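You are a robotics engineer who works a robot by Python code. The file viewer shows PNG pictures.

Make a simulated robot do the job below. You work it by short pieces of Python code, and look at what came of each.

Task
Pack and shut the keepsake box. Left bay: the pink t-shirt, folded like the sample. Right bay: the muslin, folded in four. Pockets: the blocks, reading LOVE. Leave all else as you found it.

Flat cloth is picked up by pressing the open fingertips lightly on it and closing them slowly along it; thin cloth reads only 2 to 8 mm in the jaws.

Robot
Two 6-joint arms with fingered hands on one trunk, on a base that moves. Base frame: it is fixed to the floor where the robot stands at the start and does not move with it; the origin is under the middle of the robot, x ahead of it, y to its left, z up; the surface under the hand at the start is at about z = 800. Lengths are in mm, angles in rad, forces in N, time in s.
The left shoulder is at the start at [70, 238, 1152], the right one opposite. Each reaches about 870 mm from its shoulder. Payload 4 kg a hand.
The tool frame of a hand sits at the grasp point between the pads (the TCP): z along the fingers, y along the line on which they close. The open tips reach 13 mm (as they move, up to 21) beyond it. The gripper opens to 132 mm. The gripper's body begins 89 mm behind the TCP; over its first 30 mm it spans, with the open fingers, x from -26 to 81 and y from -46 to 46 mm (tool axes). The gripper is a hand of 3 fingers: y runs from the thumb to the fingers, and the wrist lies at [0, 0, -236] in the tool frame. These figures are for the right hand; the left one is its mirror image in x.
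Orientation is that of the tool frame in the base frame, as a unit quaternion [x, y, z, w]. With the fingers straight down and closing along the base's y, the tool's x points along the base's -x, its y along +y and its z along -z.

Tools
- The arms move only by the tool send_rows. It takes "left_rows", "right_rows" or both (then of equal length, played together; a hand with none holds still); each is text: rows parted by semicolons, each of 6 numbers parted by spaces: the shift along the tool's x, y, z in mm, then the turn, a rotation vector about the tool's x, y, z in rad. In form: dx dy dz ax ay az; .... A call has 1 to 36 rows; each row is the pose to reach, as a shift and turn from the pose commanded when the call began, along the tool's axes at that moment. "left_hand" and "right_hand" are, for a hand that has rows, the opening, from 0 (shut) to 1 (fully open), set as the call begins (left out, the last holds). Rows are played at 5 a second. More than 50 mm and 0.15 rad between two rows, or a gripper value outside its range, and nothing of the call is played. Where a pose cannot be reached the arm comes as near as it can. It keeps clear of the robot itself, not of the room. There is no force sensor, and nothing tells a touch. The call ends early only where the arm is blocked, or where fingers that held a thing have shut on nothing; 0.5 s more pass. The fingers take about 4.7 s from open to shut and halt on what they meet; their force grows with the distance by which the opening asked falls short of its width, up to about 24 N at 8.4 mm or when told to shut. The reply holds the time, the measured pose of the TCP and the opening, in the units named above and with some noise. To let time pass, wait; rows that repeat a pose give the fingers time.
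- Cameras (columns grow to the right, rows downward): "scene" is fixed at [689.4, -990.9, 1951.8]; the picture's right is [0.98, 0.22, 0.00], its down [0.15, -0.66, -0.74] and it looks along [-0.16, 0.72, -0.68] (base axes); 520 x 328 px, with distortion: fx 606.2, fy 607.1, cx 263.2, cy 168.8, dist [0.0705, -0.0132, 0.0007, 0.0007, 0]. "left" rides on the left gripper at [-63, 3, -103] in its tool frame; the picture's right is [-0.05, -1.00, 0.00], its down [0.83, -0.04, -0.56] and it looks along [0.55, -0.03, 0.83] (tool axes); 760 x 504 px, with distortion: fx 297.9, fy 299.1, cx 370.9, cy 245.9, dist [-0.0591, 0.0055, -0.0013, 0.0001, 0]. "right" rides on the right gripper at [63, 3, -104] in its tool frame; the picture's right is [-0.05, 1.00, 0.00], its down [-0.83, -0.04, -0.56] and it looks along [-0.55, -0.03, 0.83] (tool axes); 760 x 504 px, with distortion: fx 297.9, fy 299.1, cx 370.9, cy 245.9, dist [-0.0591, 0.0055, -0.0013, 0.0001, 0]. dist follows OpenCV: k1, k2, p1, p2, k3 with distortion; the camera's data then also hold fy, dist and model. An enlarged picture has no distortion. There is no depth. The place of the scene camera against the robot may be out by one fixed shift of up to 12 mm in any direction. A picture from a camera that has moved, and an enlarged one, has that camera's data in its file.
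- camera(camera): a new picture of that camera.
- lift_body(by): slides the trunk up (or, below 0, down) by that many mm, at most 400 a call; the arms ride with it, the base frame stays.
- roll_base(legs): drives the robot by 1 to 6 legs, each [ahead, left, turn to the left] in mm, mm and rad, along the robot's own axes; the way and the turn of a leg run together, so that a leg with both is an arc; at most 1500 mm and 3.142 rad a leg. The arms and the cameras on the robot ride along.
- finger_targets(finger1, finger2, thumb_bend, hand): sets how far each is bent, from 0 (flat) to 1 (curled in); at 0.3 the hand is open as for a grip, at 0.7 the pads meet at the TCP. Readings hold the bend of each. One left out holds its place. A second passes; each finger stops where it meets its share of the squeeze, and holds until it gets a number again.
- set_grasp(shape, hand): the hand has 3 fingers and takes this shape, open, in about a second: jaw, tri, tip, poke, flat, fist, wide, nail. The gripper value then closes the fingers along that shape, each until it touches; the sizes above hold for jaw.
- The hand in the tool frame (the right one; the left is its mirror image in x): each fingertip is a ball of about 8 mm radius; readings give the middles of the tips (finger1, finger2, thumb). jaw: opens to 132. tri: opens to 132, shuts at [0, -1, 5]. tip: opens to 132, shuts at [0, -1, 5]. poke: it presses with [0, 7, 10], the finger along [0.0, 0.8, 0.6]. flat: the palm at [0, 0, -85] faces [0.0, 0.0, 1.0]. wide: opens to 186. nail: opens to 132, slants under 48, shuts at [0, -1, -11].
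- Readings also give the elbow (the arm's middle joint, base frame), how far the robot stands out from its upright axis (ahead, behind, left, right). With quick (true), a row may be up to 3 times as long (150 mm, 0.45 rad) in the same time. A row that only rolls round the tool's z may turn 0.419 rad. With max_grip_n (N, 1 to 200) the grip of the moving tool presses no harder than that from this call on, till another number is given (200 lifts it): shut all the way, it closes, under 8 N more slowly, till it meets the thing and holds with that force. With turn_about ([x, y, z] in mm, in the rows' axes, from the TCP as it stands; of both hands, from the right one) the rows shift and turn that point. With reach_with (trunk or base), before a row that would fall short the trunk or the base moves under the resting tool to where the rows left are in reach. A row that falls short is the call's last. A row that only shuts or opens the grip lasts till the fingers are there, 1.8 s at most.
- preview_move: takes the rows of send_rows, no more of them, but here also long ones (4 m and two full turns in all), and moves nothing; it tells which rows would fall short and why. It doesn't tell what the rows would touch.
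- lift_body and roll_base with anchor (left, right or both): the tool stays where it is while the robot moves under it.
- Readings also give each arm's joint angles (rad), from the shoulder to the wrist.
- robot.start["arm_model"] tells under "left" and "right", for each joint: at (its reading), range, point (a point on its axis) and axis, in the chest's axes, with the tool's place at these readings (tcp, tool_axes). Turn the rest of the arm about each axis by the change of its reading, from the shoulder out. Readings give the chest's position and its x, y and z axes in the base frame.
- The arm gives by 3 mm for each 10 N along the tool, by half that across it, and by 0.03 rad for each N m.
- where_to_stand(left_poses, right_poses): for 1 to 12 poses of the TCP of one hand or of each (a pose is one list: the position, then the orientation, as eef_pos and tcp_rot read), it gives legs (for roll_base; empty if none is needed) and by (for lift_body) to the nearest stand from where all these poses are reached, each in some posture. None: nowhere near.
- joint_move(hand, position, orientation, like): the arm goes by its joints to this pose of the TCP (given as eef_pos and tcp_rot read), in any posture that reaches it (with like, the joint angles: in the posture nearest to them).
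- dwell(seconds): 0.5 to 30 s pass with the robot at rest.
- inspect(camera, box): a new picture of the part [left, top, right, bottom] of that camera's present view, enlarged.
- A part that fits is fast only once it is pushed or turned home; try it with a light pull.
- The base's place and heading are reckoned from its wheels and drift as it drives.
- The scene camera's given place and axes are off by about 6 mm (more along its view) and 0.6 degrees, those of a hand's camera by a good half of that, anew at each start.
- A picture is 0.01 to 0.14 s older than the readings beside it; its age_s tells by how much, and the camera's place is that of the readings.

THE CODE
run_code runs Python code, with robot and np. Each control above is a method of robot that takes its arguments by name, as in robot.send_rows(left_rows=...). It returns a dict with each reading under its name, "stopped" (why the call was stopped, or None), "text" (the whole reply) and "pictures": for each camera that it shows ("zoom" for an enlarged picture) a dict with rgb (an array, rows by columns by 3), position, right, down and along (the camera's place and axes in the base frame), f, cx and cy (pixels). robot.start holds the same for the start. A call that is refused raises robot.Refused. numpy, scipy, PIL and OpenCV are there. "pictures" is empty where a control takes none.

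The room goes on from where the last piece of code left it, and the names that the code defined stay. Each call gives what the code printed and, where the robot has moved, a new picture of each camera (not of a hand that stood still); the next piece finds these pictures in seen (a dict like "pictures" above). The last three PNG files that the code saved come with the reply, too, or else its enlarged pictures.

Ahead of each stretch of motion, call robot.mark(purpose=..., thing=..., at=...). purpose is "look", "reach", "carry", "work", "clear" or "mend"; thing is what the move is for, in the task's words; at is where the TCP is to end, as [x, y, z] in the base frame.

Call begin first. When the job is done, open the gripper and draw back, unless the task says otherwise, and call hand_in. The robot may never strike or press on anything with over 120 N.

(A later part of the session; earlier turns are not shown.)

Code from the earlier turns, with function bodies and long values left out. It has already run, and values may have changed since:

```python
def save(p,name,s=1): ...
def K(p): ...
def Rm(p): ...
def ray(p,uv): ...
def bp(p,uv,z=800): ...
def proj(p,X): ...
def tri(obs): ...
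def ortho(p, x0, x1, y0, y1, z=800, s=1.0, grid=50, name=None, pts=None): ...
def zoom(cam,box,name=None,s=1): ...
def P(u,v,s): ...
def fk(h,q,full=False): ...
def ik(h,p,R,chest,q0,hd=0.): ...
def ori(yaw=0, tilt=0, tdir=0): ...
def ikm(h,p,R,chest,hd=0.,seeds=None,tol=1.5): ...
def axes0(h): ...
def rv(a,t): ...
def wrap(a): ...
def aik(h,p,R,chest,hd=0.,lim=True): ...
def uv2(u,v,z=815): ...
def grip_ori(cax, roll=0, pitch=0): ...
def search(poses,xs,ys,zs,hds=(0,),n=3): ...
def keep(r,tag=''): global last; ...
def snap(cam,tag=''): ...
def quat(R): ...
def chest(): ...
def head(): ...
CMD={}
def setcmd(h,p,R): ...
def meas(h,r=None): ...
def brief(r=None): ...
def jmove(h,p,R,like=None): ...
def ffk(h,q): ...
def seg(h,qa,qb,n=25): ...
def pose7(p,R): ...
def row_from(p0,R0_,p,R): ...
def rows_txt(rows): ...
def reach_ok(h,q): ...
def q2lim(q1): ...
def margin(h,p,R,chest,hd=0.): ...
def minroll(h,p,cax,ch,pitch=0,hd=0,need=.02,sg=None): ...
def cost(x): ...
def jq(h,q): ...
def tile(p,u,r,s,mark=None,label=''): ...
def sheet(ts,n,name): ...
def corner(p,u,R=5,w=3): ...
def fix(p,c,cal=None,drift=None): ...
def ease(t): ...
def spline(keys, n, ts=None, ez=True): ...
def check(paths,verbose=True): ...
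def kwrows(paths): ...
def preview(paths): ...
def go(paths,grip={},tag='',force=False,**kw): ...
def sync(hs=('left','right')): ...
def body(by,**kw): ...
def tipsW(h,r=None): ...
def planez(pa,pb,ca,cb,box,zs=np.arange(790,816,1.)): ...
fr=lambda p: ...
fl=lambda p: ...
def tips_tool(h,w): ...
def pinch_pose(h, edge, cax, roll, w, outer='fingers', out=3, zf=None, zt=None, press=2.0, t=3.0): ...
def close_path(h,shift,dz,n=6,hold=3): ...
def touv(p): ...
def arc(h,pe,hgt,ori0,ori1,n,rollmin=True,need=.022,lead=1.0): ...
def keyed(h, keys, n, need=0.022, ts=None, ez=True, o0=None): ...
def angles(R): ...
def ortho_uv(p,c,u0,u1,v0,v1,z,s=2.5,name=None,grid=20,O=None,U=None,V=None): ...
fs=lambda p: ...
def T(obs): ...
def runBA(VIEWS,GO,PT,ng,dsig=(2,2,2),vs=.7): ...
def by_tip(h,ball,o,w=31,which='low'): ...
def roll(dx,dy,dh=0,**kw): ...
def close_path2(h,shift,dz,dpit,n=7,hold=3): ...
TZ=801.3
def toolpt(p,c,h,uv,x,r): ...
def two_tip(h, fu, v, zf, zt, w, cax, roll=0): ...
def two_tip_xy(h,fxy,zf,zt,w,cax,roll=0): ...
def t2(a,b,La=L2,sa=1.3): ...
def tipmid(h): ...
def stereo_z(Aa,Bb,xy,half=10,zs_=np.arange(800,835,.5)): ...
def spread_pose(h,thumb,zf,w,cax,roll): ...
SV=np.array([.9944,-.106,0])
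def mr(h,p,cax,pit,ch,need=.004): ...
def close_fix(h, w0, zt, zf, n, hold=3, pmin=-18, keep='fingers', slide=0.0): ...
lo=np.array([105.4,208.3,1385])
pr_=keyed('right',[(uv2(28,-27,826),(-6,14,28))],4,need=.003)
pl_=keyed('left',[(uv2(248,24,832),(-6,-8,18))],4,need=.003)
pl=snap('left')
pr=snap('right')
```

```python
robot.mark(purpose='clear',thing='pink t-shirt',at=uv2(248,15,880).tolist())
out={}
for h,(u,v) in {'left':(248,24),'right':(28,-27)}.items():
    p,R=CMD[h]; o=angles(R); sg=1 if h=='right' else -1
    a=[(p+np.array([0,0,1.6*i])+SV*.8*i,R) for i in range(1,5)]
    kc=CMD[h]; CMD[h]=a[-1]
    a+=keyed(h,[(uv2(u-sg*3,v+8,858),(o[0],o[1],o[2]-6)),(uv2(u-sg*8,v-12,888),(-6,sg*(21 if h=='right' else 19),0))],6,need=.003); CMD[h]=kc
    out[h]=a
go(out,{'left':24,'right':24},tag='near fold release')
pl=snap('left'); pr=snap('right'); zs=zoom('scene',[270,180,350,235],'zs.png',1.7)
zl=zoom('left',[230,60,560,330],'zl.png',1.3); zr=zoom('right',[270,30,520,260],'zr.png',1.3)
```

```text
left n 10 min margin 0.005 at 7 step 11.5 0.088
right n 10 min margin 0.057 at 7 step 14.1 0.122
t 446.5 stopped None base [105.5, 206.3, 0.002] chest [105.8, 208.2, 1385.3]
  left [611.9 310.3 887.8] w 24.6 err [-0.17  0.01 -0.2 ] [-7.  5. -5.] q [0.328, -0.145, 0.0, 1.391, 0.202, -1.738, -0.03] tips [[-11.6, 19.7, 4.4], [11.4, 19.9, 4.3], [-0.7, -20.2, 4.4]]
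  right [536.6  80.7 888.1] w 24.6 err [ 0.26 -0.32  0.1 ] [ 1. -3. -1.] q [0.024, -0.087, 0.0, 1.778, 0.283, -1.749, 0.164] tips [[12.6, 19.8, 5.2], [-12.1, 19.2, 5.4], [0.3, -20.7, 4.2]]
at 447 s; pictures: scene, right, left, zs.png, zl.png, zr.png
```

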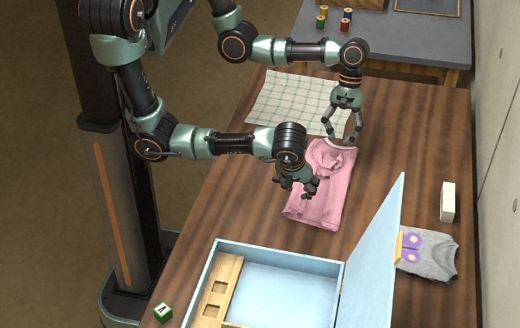

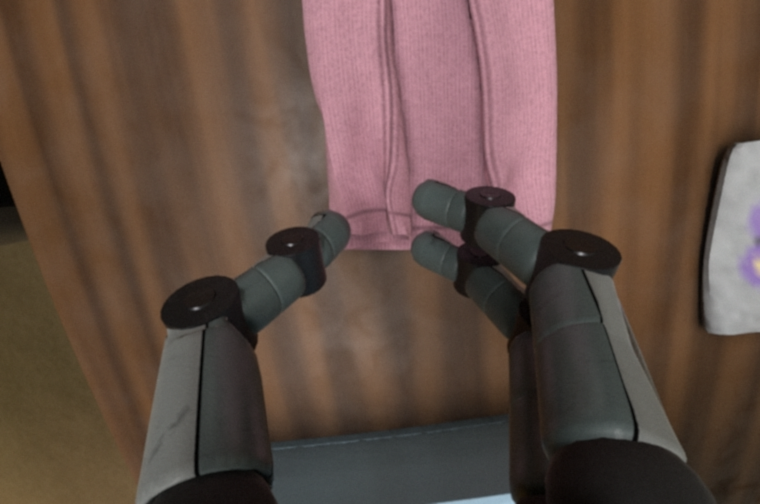

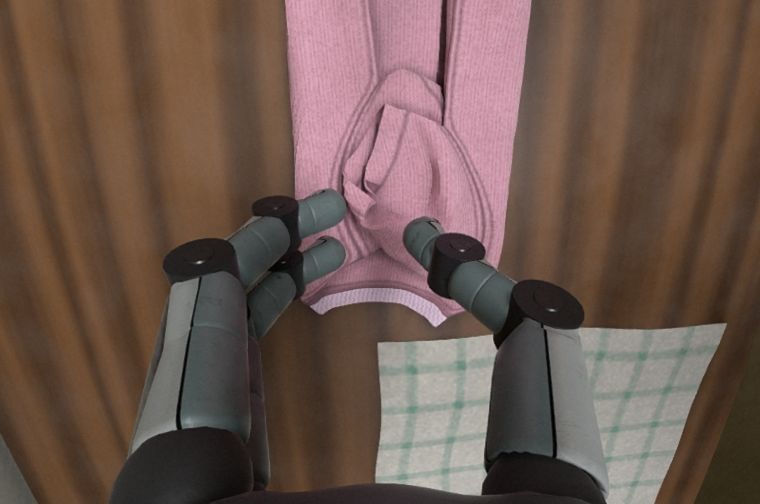

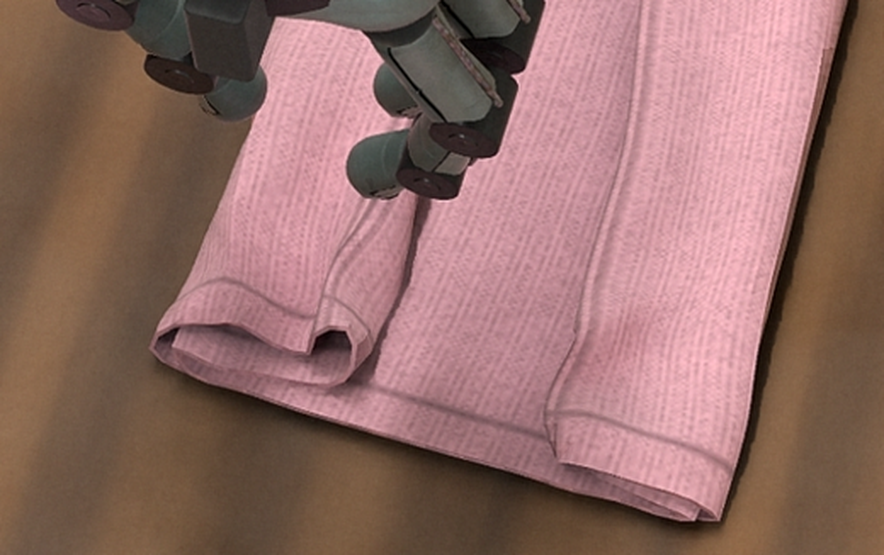

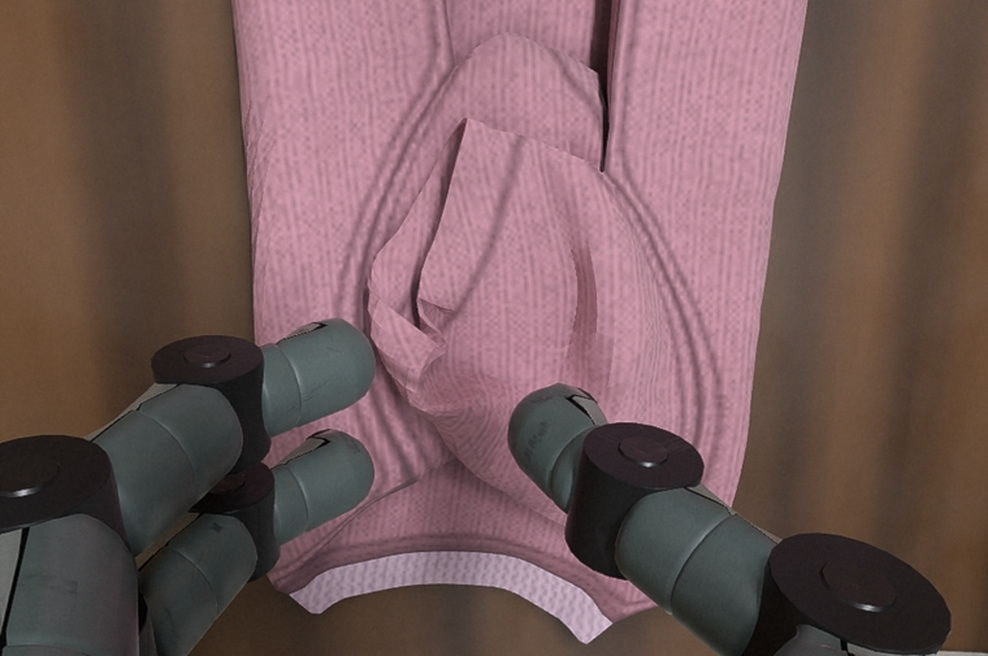

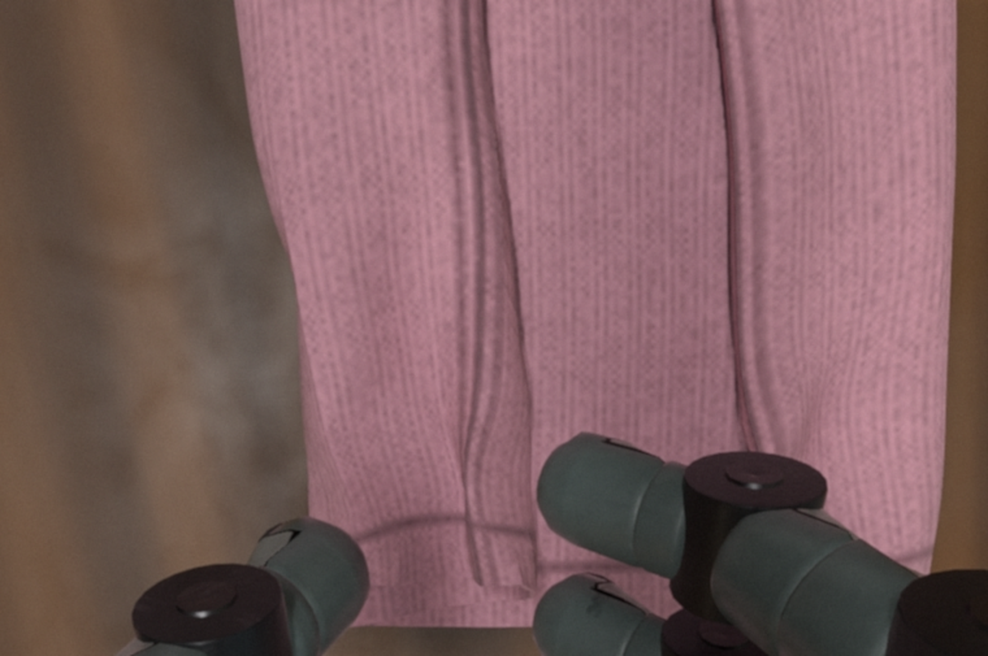

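```python
ortho_uv(pl,'left',130,380,-120,120,812,s=3,name='o2.png'); ortho_uv(pr,'right',-30,200,-120,120,810,s=3,name='o3.png');
def mg(h,p,o,ch,hd=0): return margin(h,np.array(p,float),grip_ori(*o),np.array(ch,float),hd)[0]
for ch in [(55,520,1385),(55,535,1385),(55,550,1385),(55,535,1420)]:
    print(ch,[mg('right',uv2(*p),o,ch) for p,o in [((285,-4,816),(-96,0,-6.5)),((260,-4,817),(-96,0,-14)),((240,-4,875),(-96,0,0)),((210,-3,898),(-96,0,10))]])
for ch in [(55,405,1385),(105,405,1385),(105,380,1385)]:
    print(ch,[mg('right',uv2(*p),o,ch) for p,o in [((85,-3,898),(-96,0,10)),((62,2,840),(-96,0,42)),((20,4,820),(-96,0,20)),((50,4,1020),(-96,0,0))]])
for ch in [(50,0,1485),(50,100,1485),(50,200,1485),(100,100,1485),(100,200,1485)]:
  for cax in (-180,-174):
    print(ch,cax,[mg('right',p,(cax,0,pit),ch) for p,pit in [((620,-200,1020),12),((630,-200,935),15),((570,-200,870),28),((510,-200,825),42),((440,-200,850),45)]])
```

```text
(55, 520, 1385) [0.05, 0.044, 0.167, 0.273]
(55, 535, 1385) [0.077, 0.07, 0.201, 0.278]
(55, 550, 1385) [0.104, 0.097, 0.236, 0.284]
(55, 535, 1420) [0.098, 0.094, 0.202, 0.267]
(55, 405, 1385) [0.259, 0.126, 0.189, -0.1]
(105, 405, 1385) [0.216, 0.218, 0.267, -0.164]
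(105, 380, 1385) [0.202, 0.236, 0.28, -0.184]
(50, 0, 1485) -180 [-0.13, -0.11, -0.115, -0.08, -0.135]
(50, 0, 1485) -174 [-0.047, -0.055, -0.025, 0.077, 0.1]
(50, 100, 1485) -180 [-0.122, -0.09, -0.097, -0.035, -0.125]
(50, 100, 1485) -174 [-0.018, 0.025, 0.046, 0.251, 0.198]
(50, 200, 1485) -180 [-0.053, 0.026, 0.027, 0.248, 0.118]
(50, 200, 1485) -174 [0.056, 0.147, 0.187, 0.237, 0.314]
(100, 100, 1485) -180 [-0.119, -0.118, -0.127, -0.066, -0.109]
(100, 100, 1485) -174 [-0.061, -0.008, 0.011, 0.233, 0.218]
(100, 200, 1485) -180 [-0.137, -0.041, -0.043, 0.234, 0.081]
(100, 200, 1485) -174 [-0.03, 0.076, 0.116, 0.274, 0.335]
at 447 s; pictures: o2.png, o3.png
```

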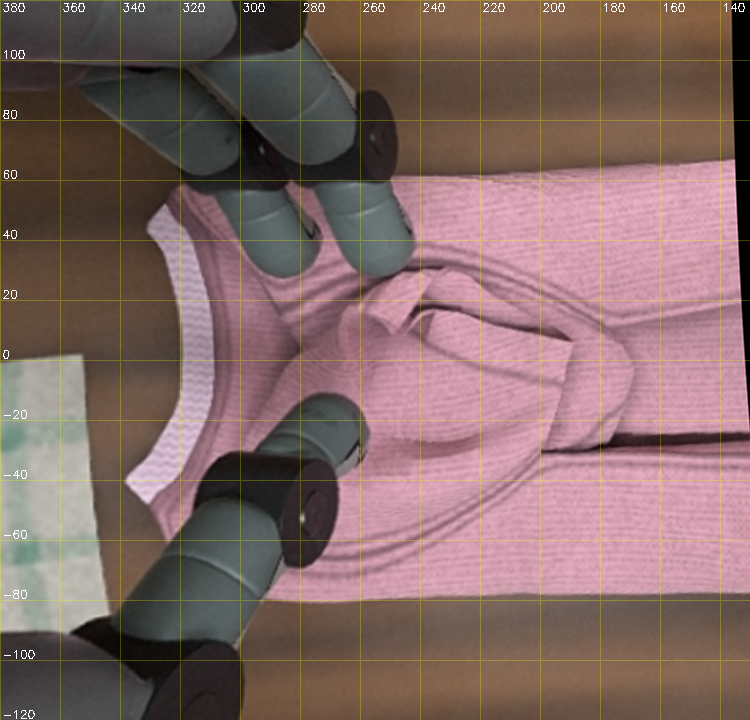

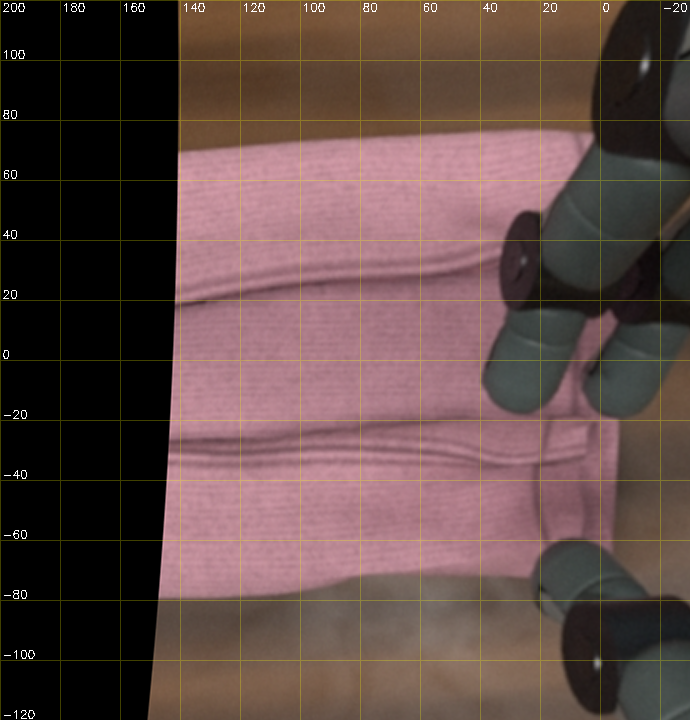

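```python
robot.mark(purpose='reach',thing='pink t-shirt',at=uv2(284,-4,818).tolist())
roll(-55,322)
c=chest()
pK,RK,pitK=pinch_pose('right',uv2(319,-3)[:2],-96,0,54,outer='thumb',out=6,zf=TZ+8,zt=TZ,press=2.3)
print(pK,pitK,touv(pK),margin('right',pK,RK,chest(),head())[0])
oK=(-96,0,pitK)
pr_=keyed('right',[((545,365,900),(-50,12,0)),(pK+[0,-3,52],oK)],15,need=.003)
pl_=keyed('left',[((470,c[1]+250,960),(0,-8,-10))],15,need=.003)
go({'right':pr_,'left':pl_},{'right':54},tag='over collar')
pr=snap('right'); save(pr,'r.png',1.3)
ortho_uv(pr,'right',140,380,-120,120,812,s=3,name='o3.png');
```

```text
t 449.2 stopped None base [44.6, 532.6, 0.005] chest [49.7, 531.7, 1385.3]
  left [555.5 634.1 888. ] w 24.6 err [0. 0. 0.] [0. 0. 0.] q [0.325, -0.145, 0.0, 1.395, 0.202, -1.74, -0.03] tips [[-11.6, 19.7, 4.4], [11.4, 19.9, 4.3], [-0.7, -20.2, 4.4]]
  right [480.5 404.2 889. ] w 24.6 err [0. 0. 0.] [0. 0. 0.] q [0.023, -0.087, 0.0, 1.78, 0.283, -1.751, 0.166] tips [[12.6, 19.8, 5.2], [-12.1, 19.2, 5.4], [0.3, -20.7, 4.2]]
[600.72 344.97 815.57] -6.999999999999673 [289.29  -2.96] 0.074
right n 15 min margin 0.014 at 9 step 12.3 0.144
left n 15 min margin 0.036 at 0 step 16.5 0.026
t 453.3 stopped None base [44.6, 532.6, 0.005] chest [50.2, 531.1, 1385.3]
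  left [470.7 780.1 960.1] w 24.6 err [ 0.7 -1.6  0.1] [-2.  4. -4.] q [-0.031, 0.234, 0.0, 2.093, 0.387, -1.857, 0.157] tips [[-11.6, 19.7, 4.4], [11.4, 19.9, 4.3], [-0.7, -20.2, 4.4]]
  right [600.8 340.9 867.3] w 53.4 err [ 0.08 -1.07 -0.27] [ 2. -2.  1.] q [0.463, -0.157, 0.0, 1.161, -0.258, -1.642, 1.735] tips [[11.3, 34.8, 4.6], [-11.6, 34.5, 5.0], [-0.5, -36.5, 3.8]]
at 453 s; pictures: scene, right, left, r.png, o3.png
```

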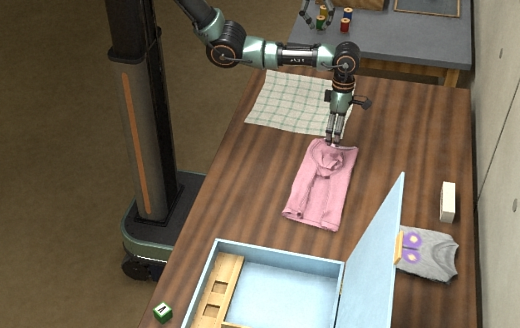

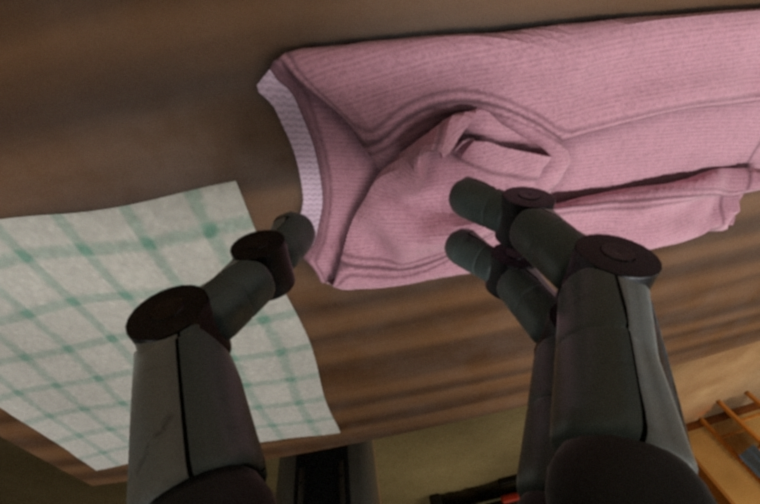

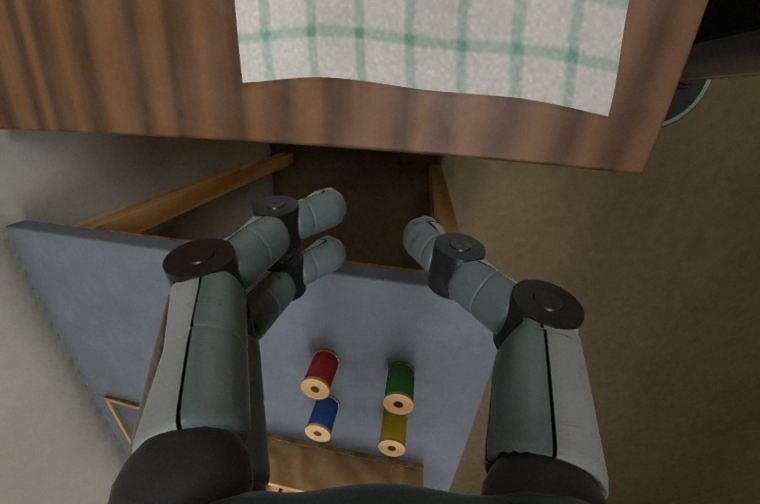

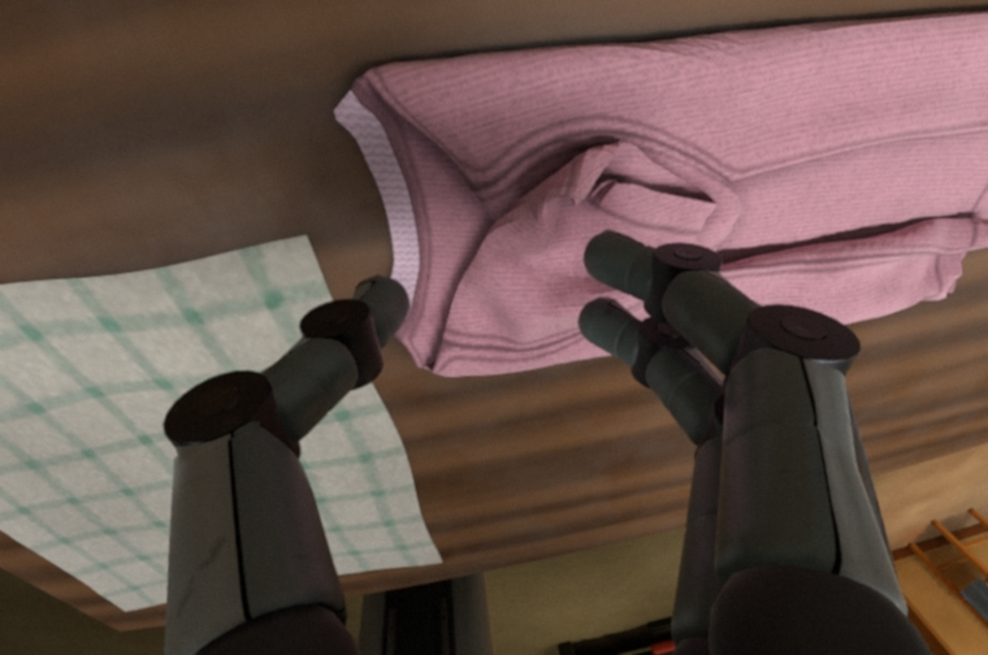

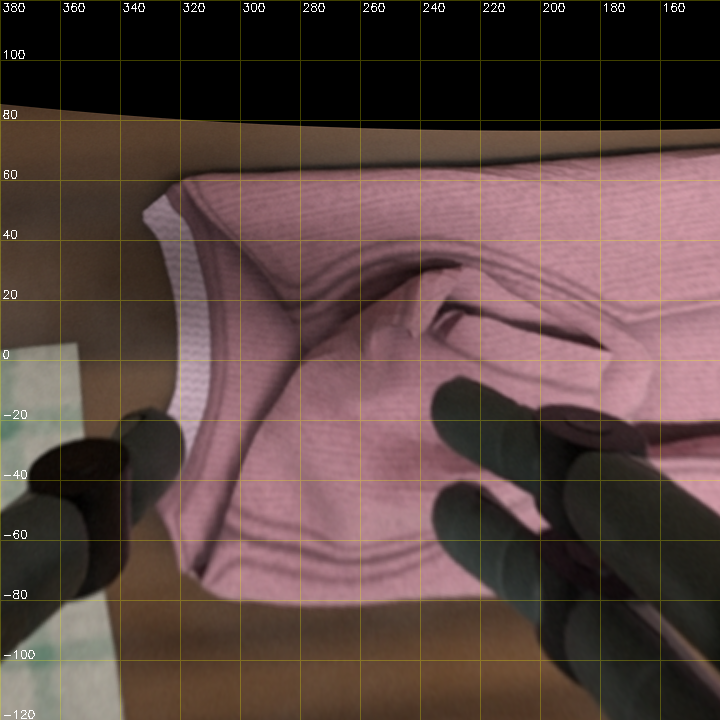

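```python
pK,RK,pitK=pinch_pose('right',uv2(321,-3)[:2],-96,0,54,outer='thumb',out=6,zf=TZ+8,zt=TZ,press=2.3); oK=(-96,0,pitK)
go({'right':keyed('right',[(pK+[0,0,10],oK),(pK,oK)],6,need=None,ts=[0,.65,1])},tag='on collar')
print([np.r_[touv(t),t[2]].round(1) for t in tipsW('right')])
zoom('right',[200,90,560,350],'zr0.png',1.2);
```

```text
right n 6 min margin 0.056 at 0 step 13.4 0.0
t 454.8 stopped None base [44.6, 532.6, 0.005] chest [48.7, 531.5, 1385.5]
  left [469.7 780.5 960.4] w 24.6 err [-0.3 -1.2  0.4] [-2.  4. -4.] q [-0.031, 0.234, 0.0, 2.093, 0.387, -1.857, 0.157] tips [[-11.6, 19.7, 4.4], [11.4, 19.9, 4.3], [-0.7, -20.2, 4.4]]
  right [601.7 346.5 818.2] w 53.4 err [ 0.76 -0.45  2.63] [ 6. -5.  1.] q [0.496, -0.15, 0.0, 0.948, -0.248, -1.47, 1.778] tips [[11.3, 34.8, 4.6], [-11.6, 34.5, 5.0], [0.1, -35.5, 4.3]]
[array([255.8,   9.2, 817.7]), array([256. , -13.7, 817.2]), array([325.7,  -2.1, 809.8])]
at 455 s; pictures: scene, right, zr0.png
```

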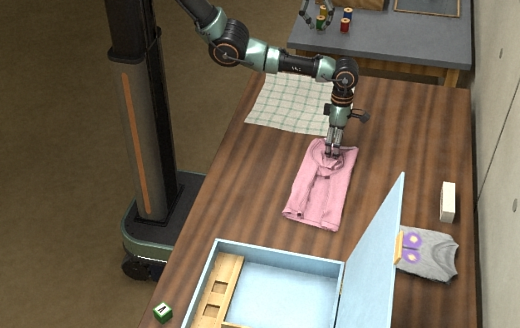

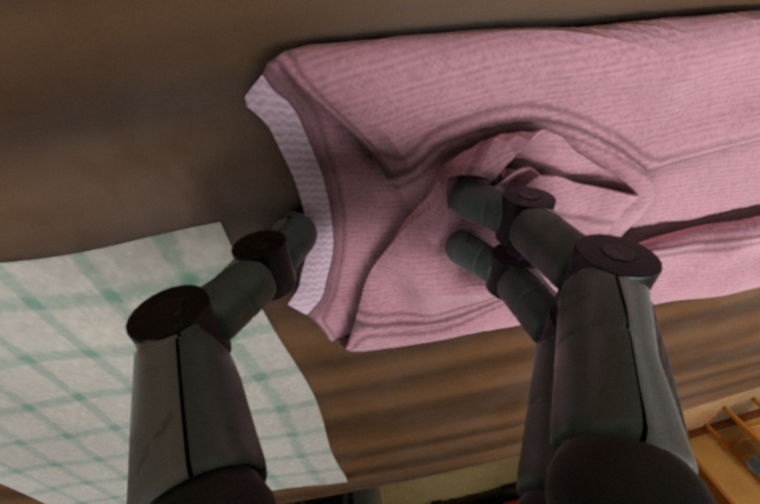

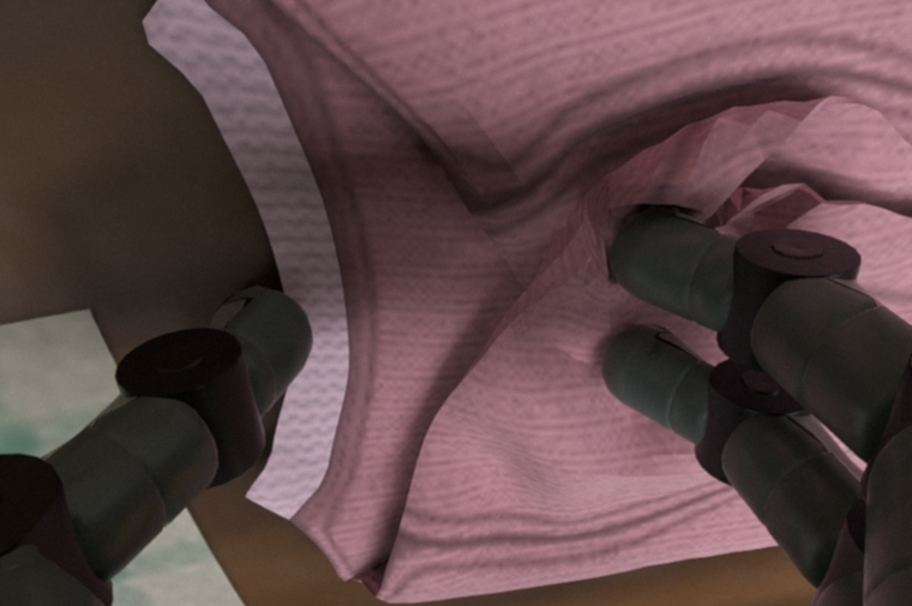

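```python
go({'right':close_fix('right',54,807.3,815.3,10,hold=2,pmin=-19)},{'right':0},tag='pinch collar')
print([np.r_[touv(t),t[2]].round(1) for t in tipsW('right')])
zoom('right',[200,70,560,370],'zr0.png',1.2); zoom('scene',[290,125,380,195],'zs.png',1.7);
```

```text
right n 12 min margin 0.045 at 8 step 2.6 0.044
t 457.6 stopped None base [44.6, 532.6, 0.005] chest [49.1, 531.9, 1385.4]
  left [470.8 781.  960. ] w 24.6 err [ 0.8 -0.7  0. ] [-2.  4. -4.] q [-0.028, 0.234, 0.0, 2.089, 0.389, -1.857, 0.157] tips [[-11.6, 19.7, 4.4], [11.4, 19.9, 4.3], [-0.7, -20.2, 4.4]]
  right [600.8 322.2 819.1] w 0.0 err [2.5  0.35 3.33] [ 6. -7.  2.] q [0.534, -0.185, 0.0, 0.846, -0.48, -1.464, 1.848] tips [[11.4, 6.0, 6.7], [-11.9, 4.4, 7.2], [0.9, -13.3, 5.5]]
[array([258.9,  11. , 814.7]), array([260.1, -12.3, 813.6]), array([277.5,   0.5, 809.6])]
at 458 s; pictures: scene, right, zr0.png, zs.png
```

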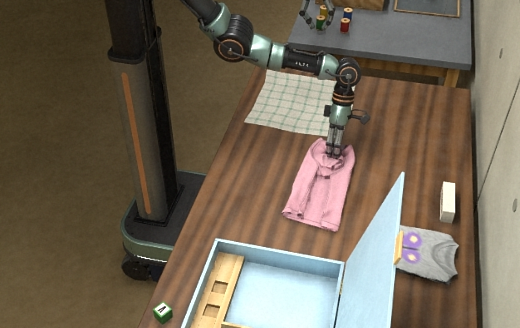

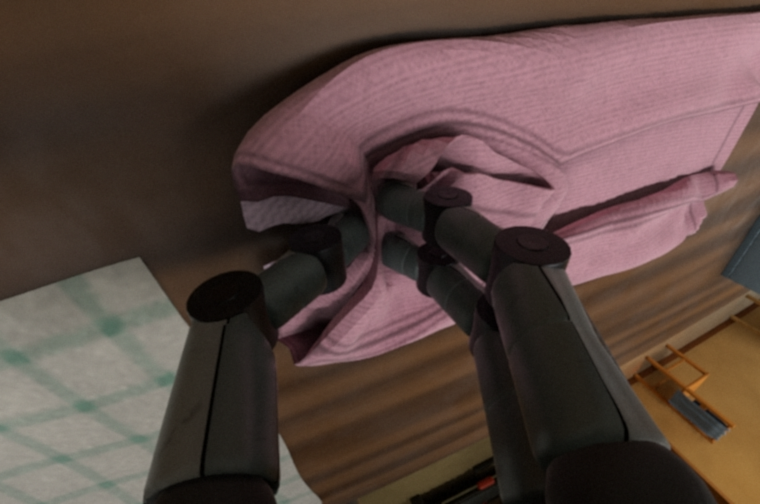

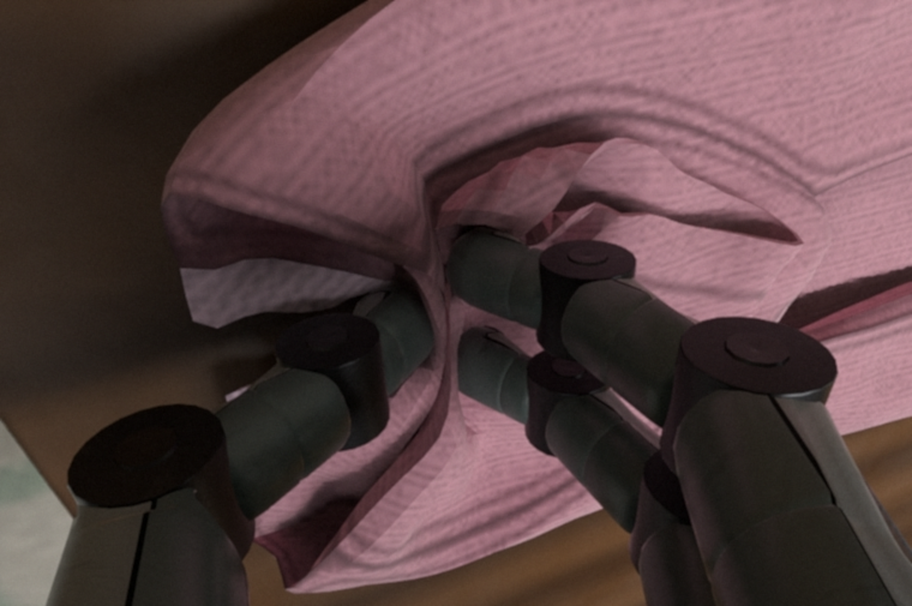

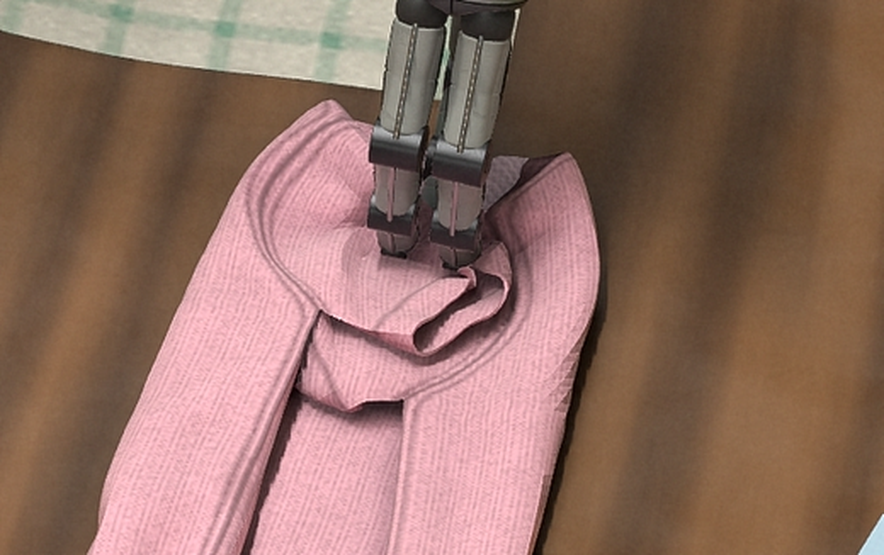

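```python
robot.mark(purpose='work',thing='pink t-shirt',at=uv2(66,3,840).tolist())
pa=keyed('right',[(uv2(258,-2,850),(-96,0,-8)),(uv2(218,-2,884),(-96,0,16))],8,need=.003)
go({'right':pa},tag='half fold 1')
roll(-10,-118)
zoom('scene',[265,125,385,240],'zs.png',1.7);
```

```text
right n 8 min margin 0.053 at 0 step 13.6 0.104
t 459.9 stopped None base [44.6, 532.6, 0.005] chest [50.2, 530.8, 1385.3]
  left [471.3 780.2 960.2] w 24.6 err [ 1.3 -1.5  0.2] [-2.  4. -4.] q [-0.03, 0.236, 0.0, 2.091, 0.389, -1.857, 0.157] tips [[-11.6, 19.7, 4.4], [11.4, 19.9, 4.3], [-0.7, -20.2, 4.4]]
  right [594.7 272.3 883.2] w 0.0 err [ 0.58 -1.69 -0.8 ] [2. 2. 0.] q [0.408, 0.197, 0.0, 1.258, 0.464, -1.656, 1.644] tips [[12.1, 4.9, 4.8], [-12.1, 4.6, 5.2], [0.9, -13.3, 5.5]]
t 461.8 stopped None base [37.1, 411.1, -0.001] chest [40.7, 407.9, 1385.3]
  left [462.  657.6 960.4] w 24.6 err [0. 0. 0.] [0. 0. 0.] q [-0.033, 0.23, 0.0, 2.094, 0.379, -1.854, 0.154] tips [[-11.6, 19.7, 4.4], [11.4, 19.9, 4.3], [-0.7, -20.2, 4.4]]
  right [584.8 150.  882.8] w 0.0 err [0. 0. 0.] [0. 0. 0.] q [0.405, 0.199, 0.0, 1.264, 0.466, -1.655, 1.644] tips [[12.1, 4.9, 4.8], [-12.1, 4.6, 5.2], [0.9, -13.3, 5.5]]
at 462 s; pictures: scene, right, left, zs.png
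```

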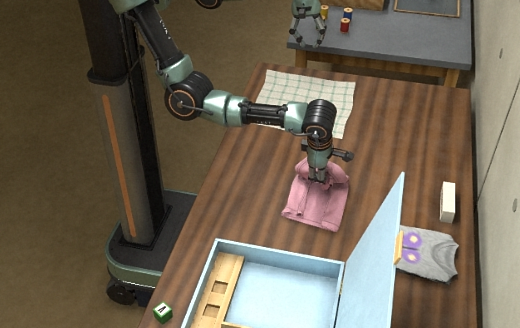

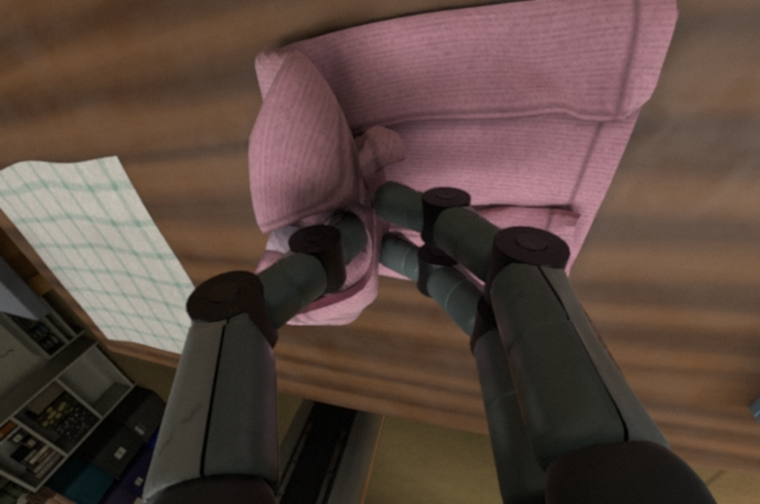

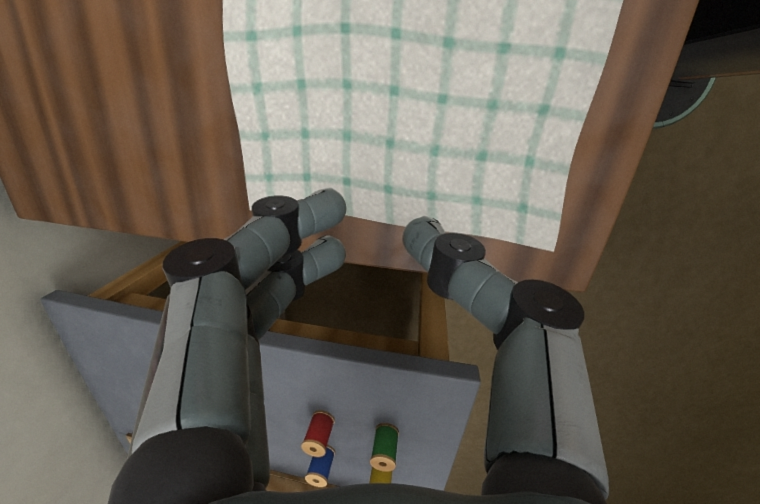

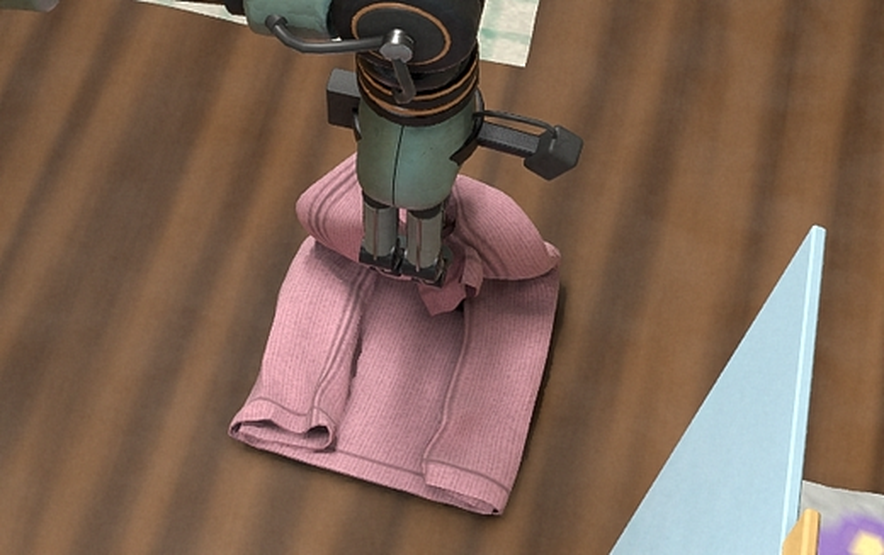

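```python
print(touv(CMD['right'][0]))
pa=keyed('right',[(uv2(76,2,868),(-96,0,30)),(uv2(64,3,843),(-96,0,42))],7,need=.003)
go({'right':pa},tag='half fold 2')
pr=snap('right'); save(pr,'r.png',1.3); zs=zoom('scene',[265,150,365,240],'zs.png',1.7)
ortho_uv(pr,'right',-40,220,-120,120,815,s=3,name='o3.png');
```

```text
[93.73  1.88]
right n 7 min margin 0.089 at 6 step 9.5 0.085
t 463.8 stopped None base [37.1, 411.2, -0.001] chest [40.7, 409.8, 1385.3]
  left [461.9 659.2 960. ] w 24.6 err [-0.1  1.6 -0.4] [-3.  0.  1.] q [-0.033, 0.23, 0.0, 2.094, 0.379, -1.854, 0.154] tips [[-11.6, 19.7, 4.4], [11.4, 19.9, 4.3], [-0.7, -20.2, 4.4]]
  right [582.4 121.9 843.9] w 0.0 err [-0.37  1.58  0.9 ] [-6. -2. -8.] q [0.524, 0.367, 0.0, 0.705, 1.051, -1.461, 1.241] tips [[12.1, 4.9, 4.8], [-12.1, 4.3, 6.2], [0.9, -13.3, 5.5]]
at 464 s; pictures: scene, right, r.png, zs.png, o3.png
```

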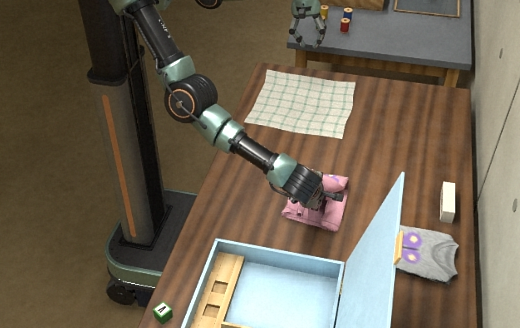

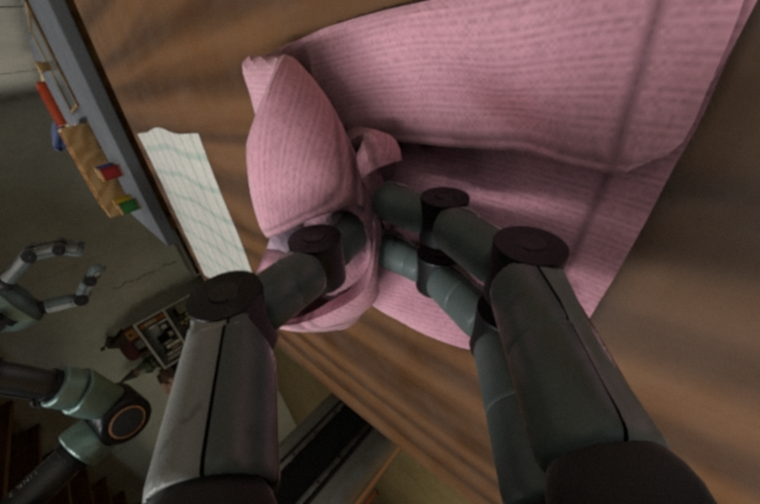

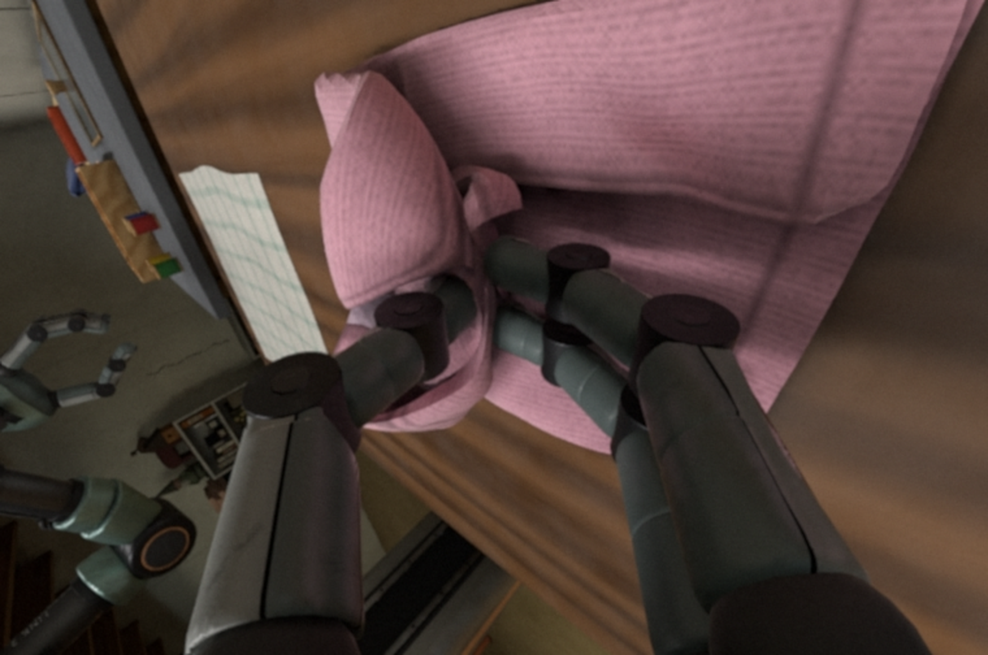

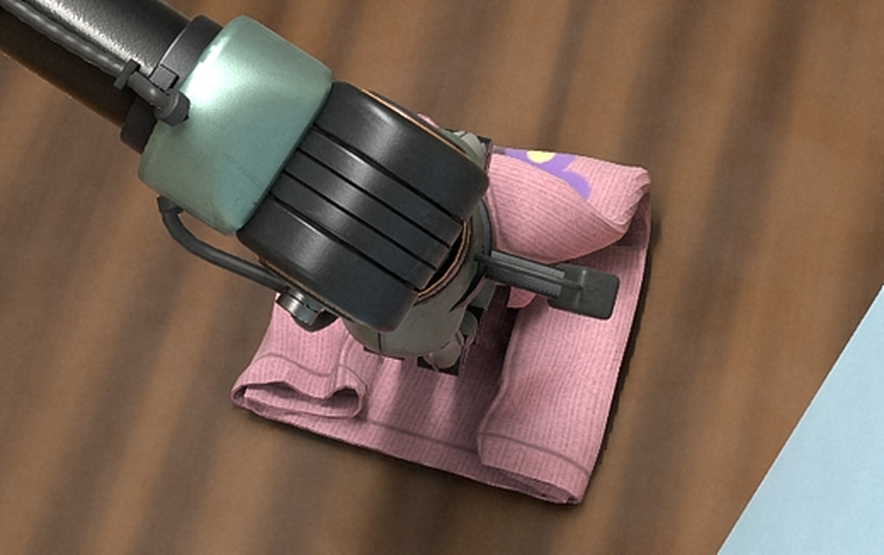

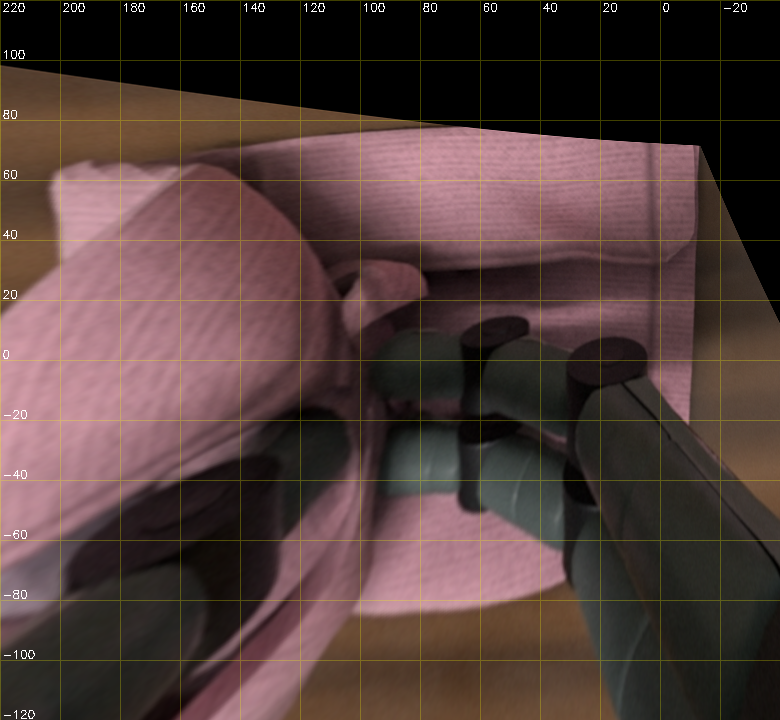

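```python
S_=fix(zs,'scene'); R_=fix(pr,'right')
print('nose',T([(S_,P(646,169,1.7)),(R_,P(320,76,1.3))]))
for nm,uv,z in [('far hem',(582,502),805),('near hem',(232,404),807),('nose bottom',(651,205),810),('nose top',(646,169),835),('nose mid',(540,148),835)]:
    print(nm,touv(bp(S_,P(*uv,1.7),z)).round())
pl=snap('left'); save(pl,'l.png',1.2)
```

```text
nose (array([163. ,  62. , 833.1]), array([3.3, 3.3]))
far hem [-8. 75.]
near hem [ -5. -76.]
nose bottom [168.  63.]
nose top [163.  59.]
nose mid [161.  12.]
at 464 s; pictures: l.png
```

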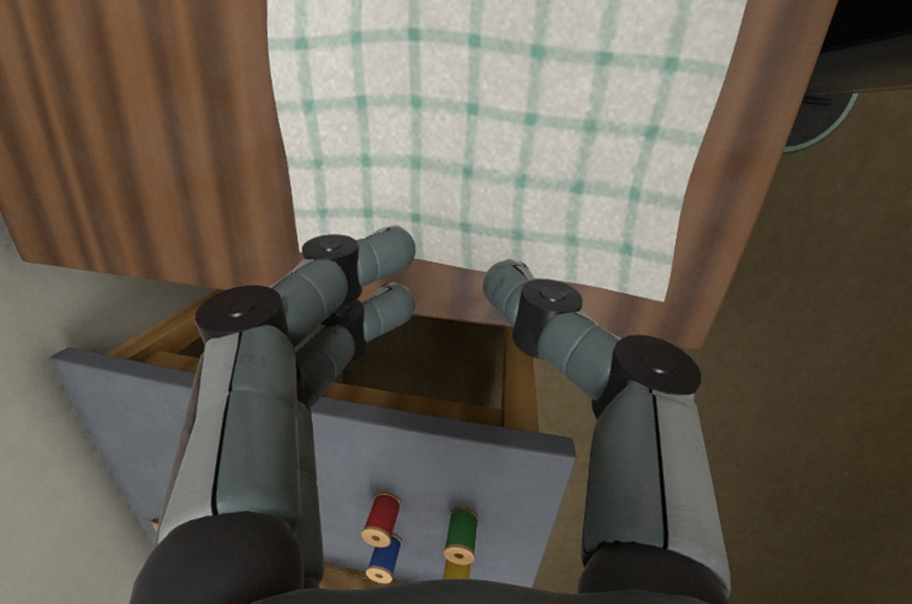

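```python
pa=keyed('right',[(uv2(32,3,841),(-96,0,42))],5,need=.003)
go({'right':pa},tag='half fold 3')
pr=snap('right'); zs=zoom('scene',[265,150,365,240],'zs.png',1.7)
ortho_uv(pr,'right',-40,220,-120,120,815,s=3,name='o3.png');
```

```text
right n 5 min margin 0.034 at 4 step 8.5 0.0
t 465.8 stopped None base [37.1, 411.2, -0.001] chest [40.8, 409.8, 1385.3]
  left [462.  659.2 959.9] w 24.6 err [ 0.   1.6 -0.5] [-3.  0.  1.] q [-0.033, 0.23, 0.0, 2.094, 0.379, -1.854, 0.154] tips [[-11.6, 19.7, 4.4], [11.4, 19.9, 4.3], [-0.7, -20.2, 4.4]]
  right [579.3  90.1 841.6] w 0.0 err [-0.08  1.6   0.6 ] [-7.  1.  2.] q [0.599, 0.407, 0.0, 0.543, 1.058, -1.463, 1.131] tips [[12.1, 4.9, 4.8], [-12.1, 4.3, 6.2], [0.9, -13.3, 5.5]]
at 466 s; pictures: scene, right, zs.png, o3.png
```

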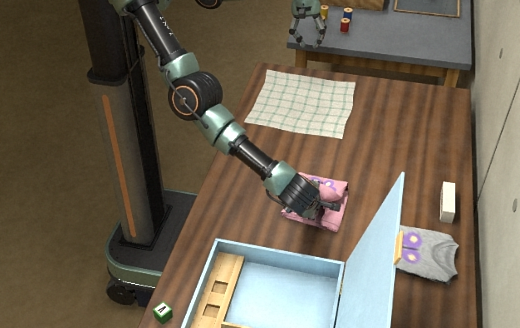

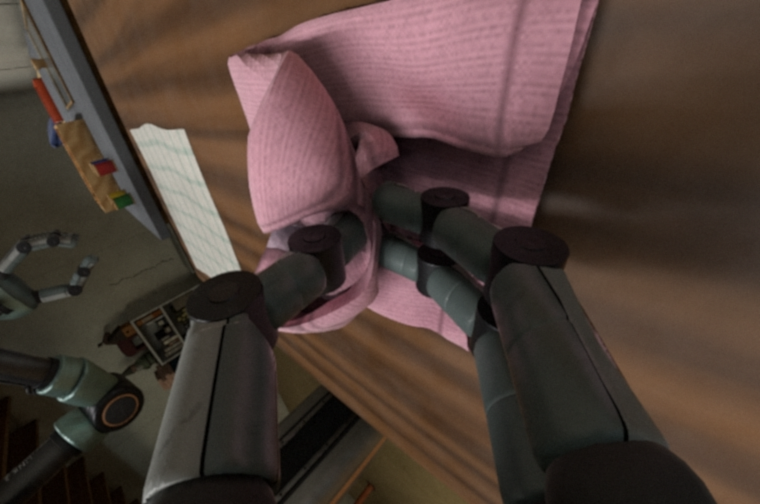

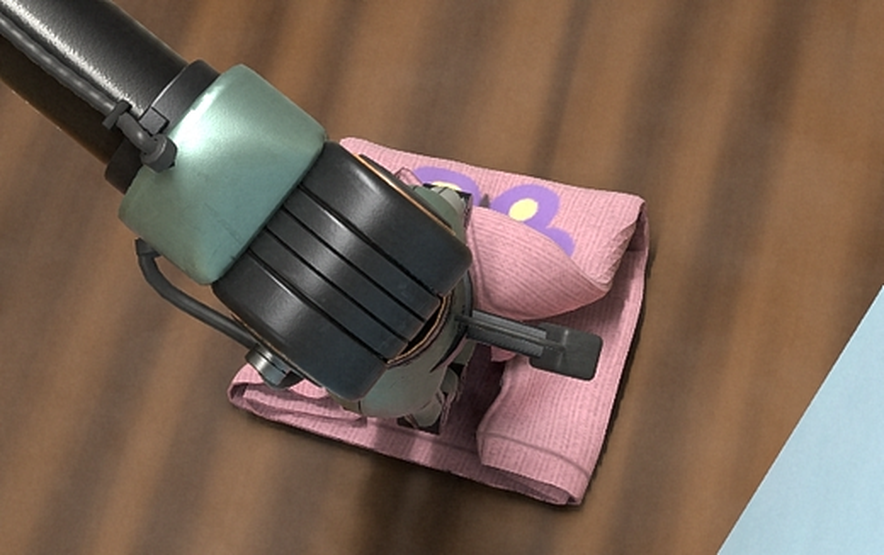

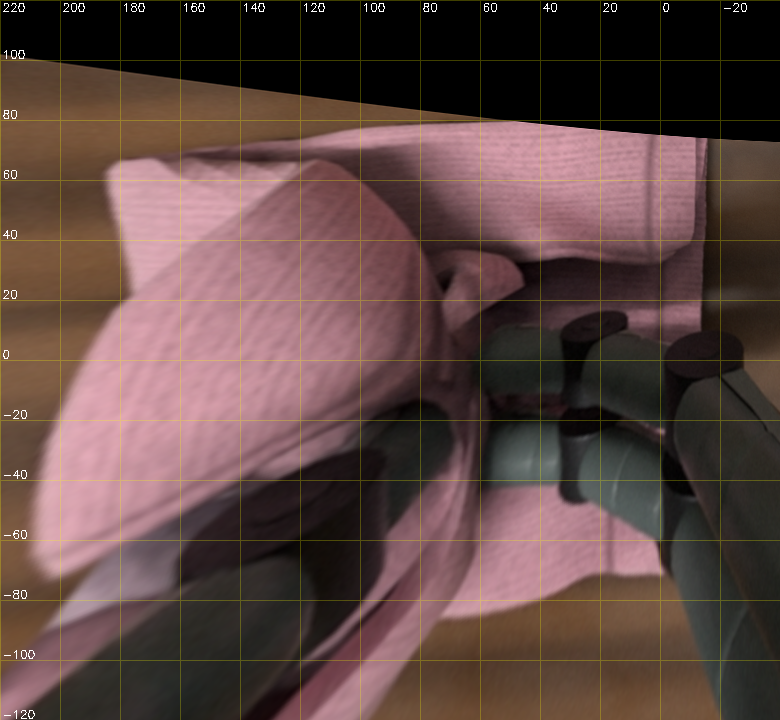

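```python
robot.mark(purpose='clear',thing='pink t-shirt',at=uv2(-20,3,890).tolist())
th0=tipsW('right')[2]; print(touv(th0),th0[2])
tu=touv(th0)
a=[]
for i,w_ in enumerate((6,12,18,24)):
    f=(i+1)/4; p_,o_=by_tip('right',uv2(tu[0]-1.5,3,th0[2]+5*f),(-96,0,42-10*f),w_,'thumb'); a.append((p_,grip_ori(*o_)))
kc=CMD['right']; CMD['right']=a[-1]
a+=keyed('right',[by_tip('right',uv2(18,3,848),(-96,0,22),24,'thumb'),by_tip('right',uv2(-14,3,850),(-96,0,14),24,'thumb'),(uv2(-30,3,900),(-96,0,5))],10,need=.003); CMD['right']=kc
go({'right':a},{'right':24},tag='half fold release')
pr=snap('right'); save(pr,'r.png',1.3); zs=zoom('scene',[265,160,365,245],'zs.png',1.7)
ortho_uv(pr,'right',-60,200,-120,120,822,s=3,name='o3.png');
```

```text
[47.18  3.61] 846.3218591441236
right n 14 min margin 0.076 at 0 step 18.1 0.065
t 469.6 stopped None base [37.1, 411.2, -0.001] chest [40.6, 410.0, 1385.3]
  left [461.9 659.3 959.9] w 24.6 err [-0.1  1.7 -0.5] [-3.  0.  1.] q [-0.033, 0.23, 0.0, 2.094, 0.379, -1.854, 0.154] tips [[-11.6, 19.7, 4.4], [11.4, 19.9, 4.3], [-0.7, -20.2, 4.4]]
  right [572.4  28.1 900.4] w 23.8 err [-0.4   1.25  0.4 ] [ 1.  3. -1.] q [0.412, 0.384, 0.0, 1.265, 0.442, -1.698, 1.576] tips [[11.4, 20.1, 6.4], [-11.9, 19.8, 4.8], [-0.7, -20.9, 4.4]]
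at 470 s; pictures: scene, right, r.png, zs.png, o3.png
```

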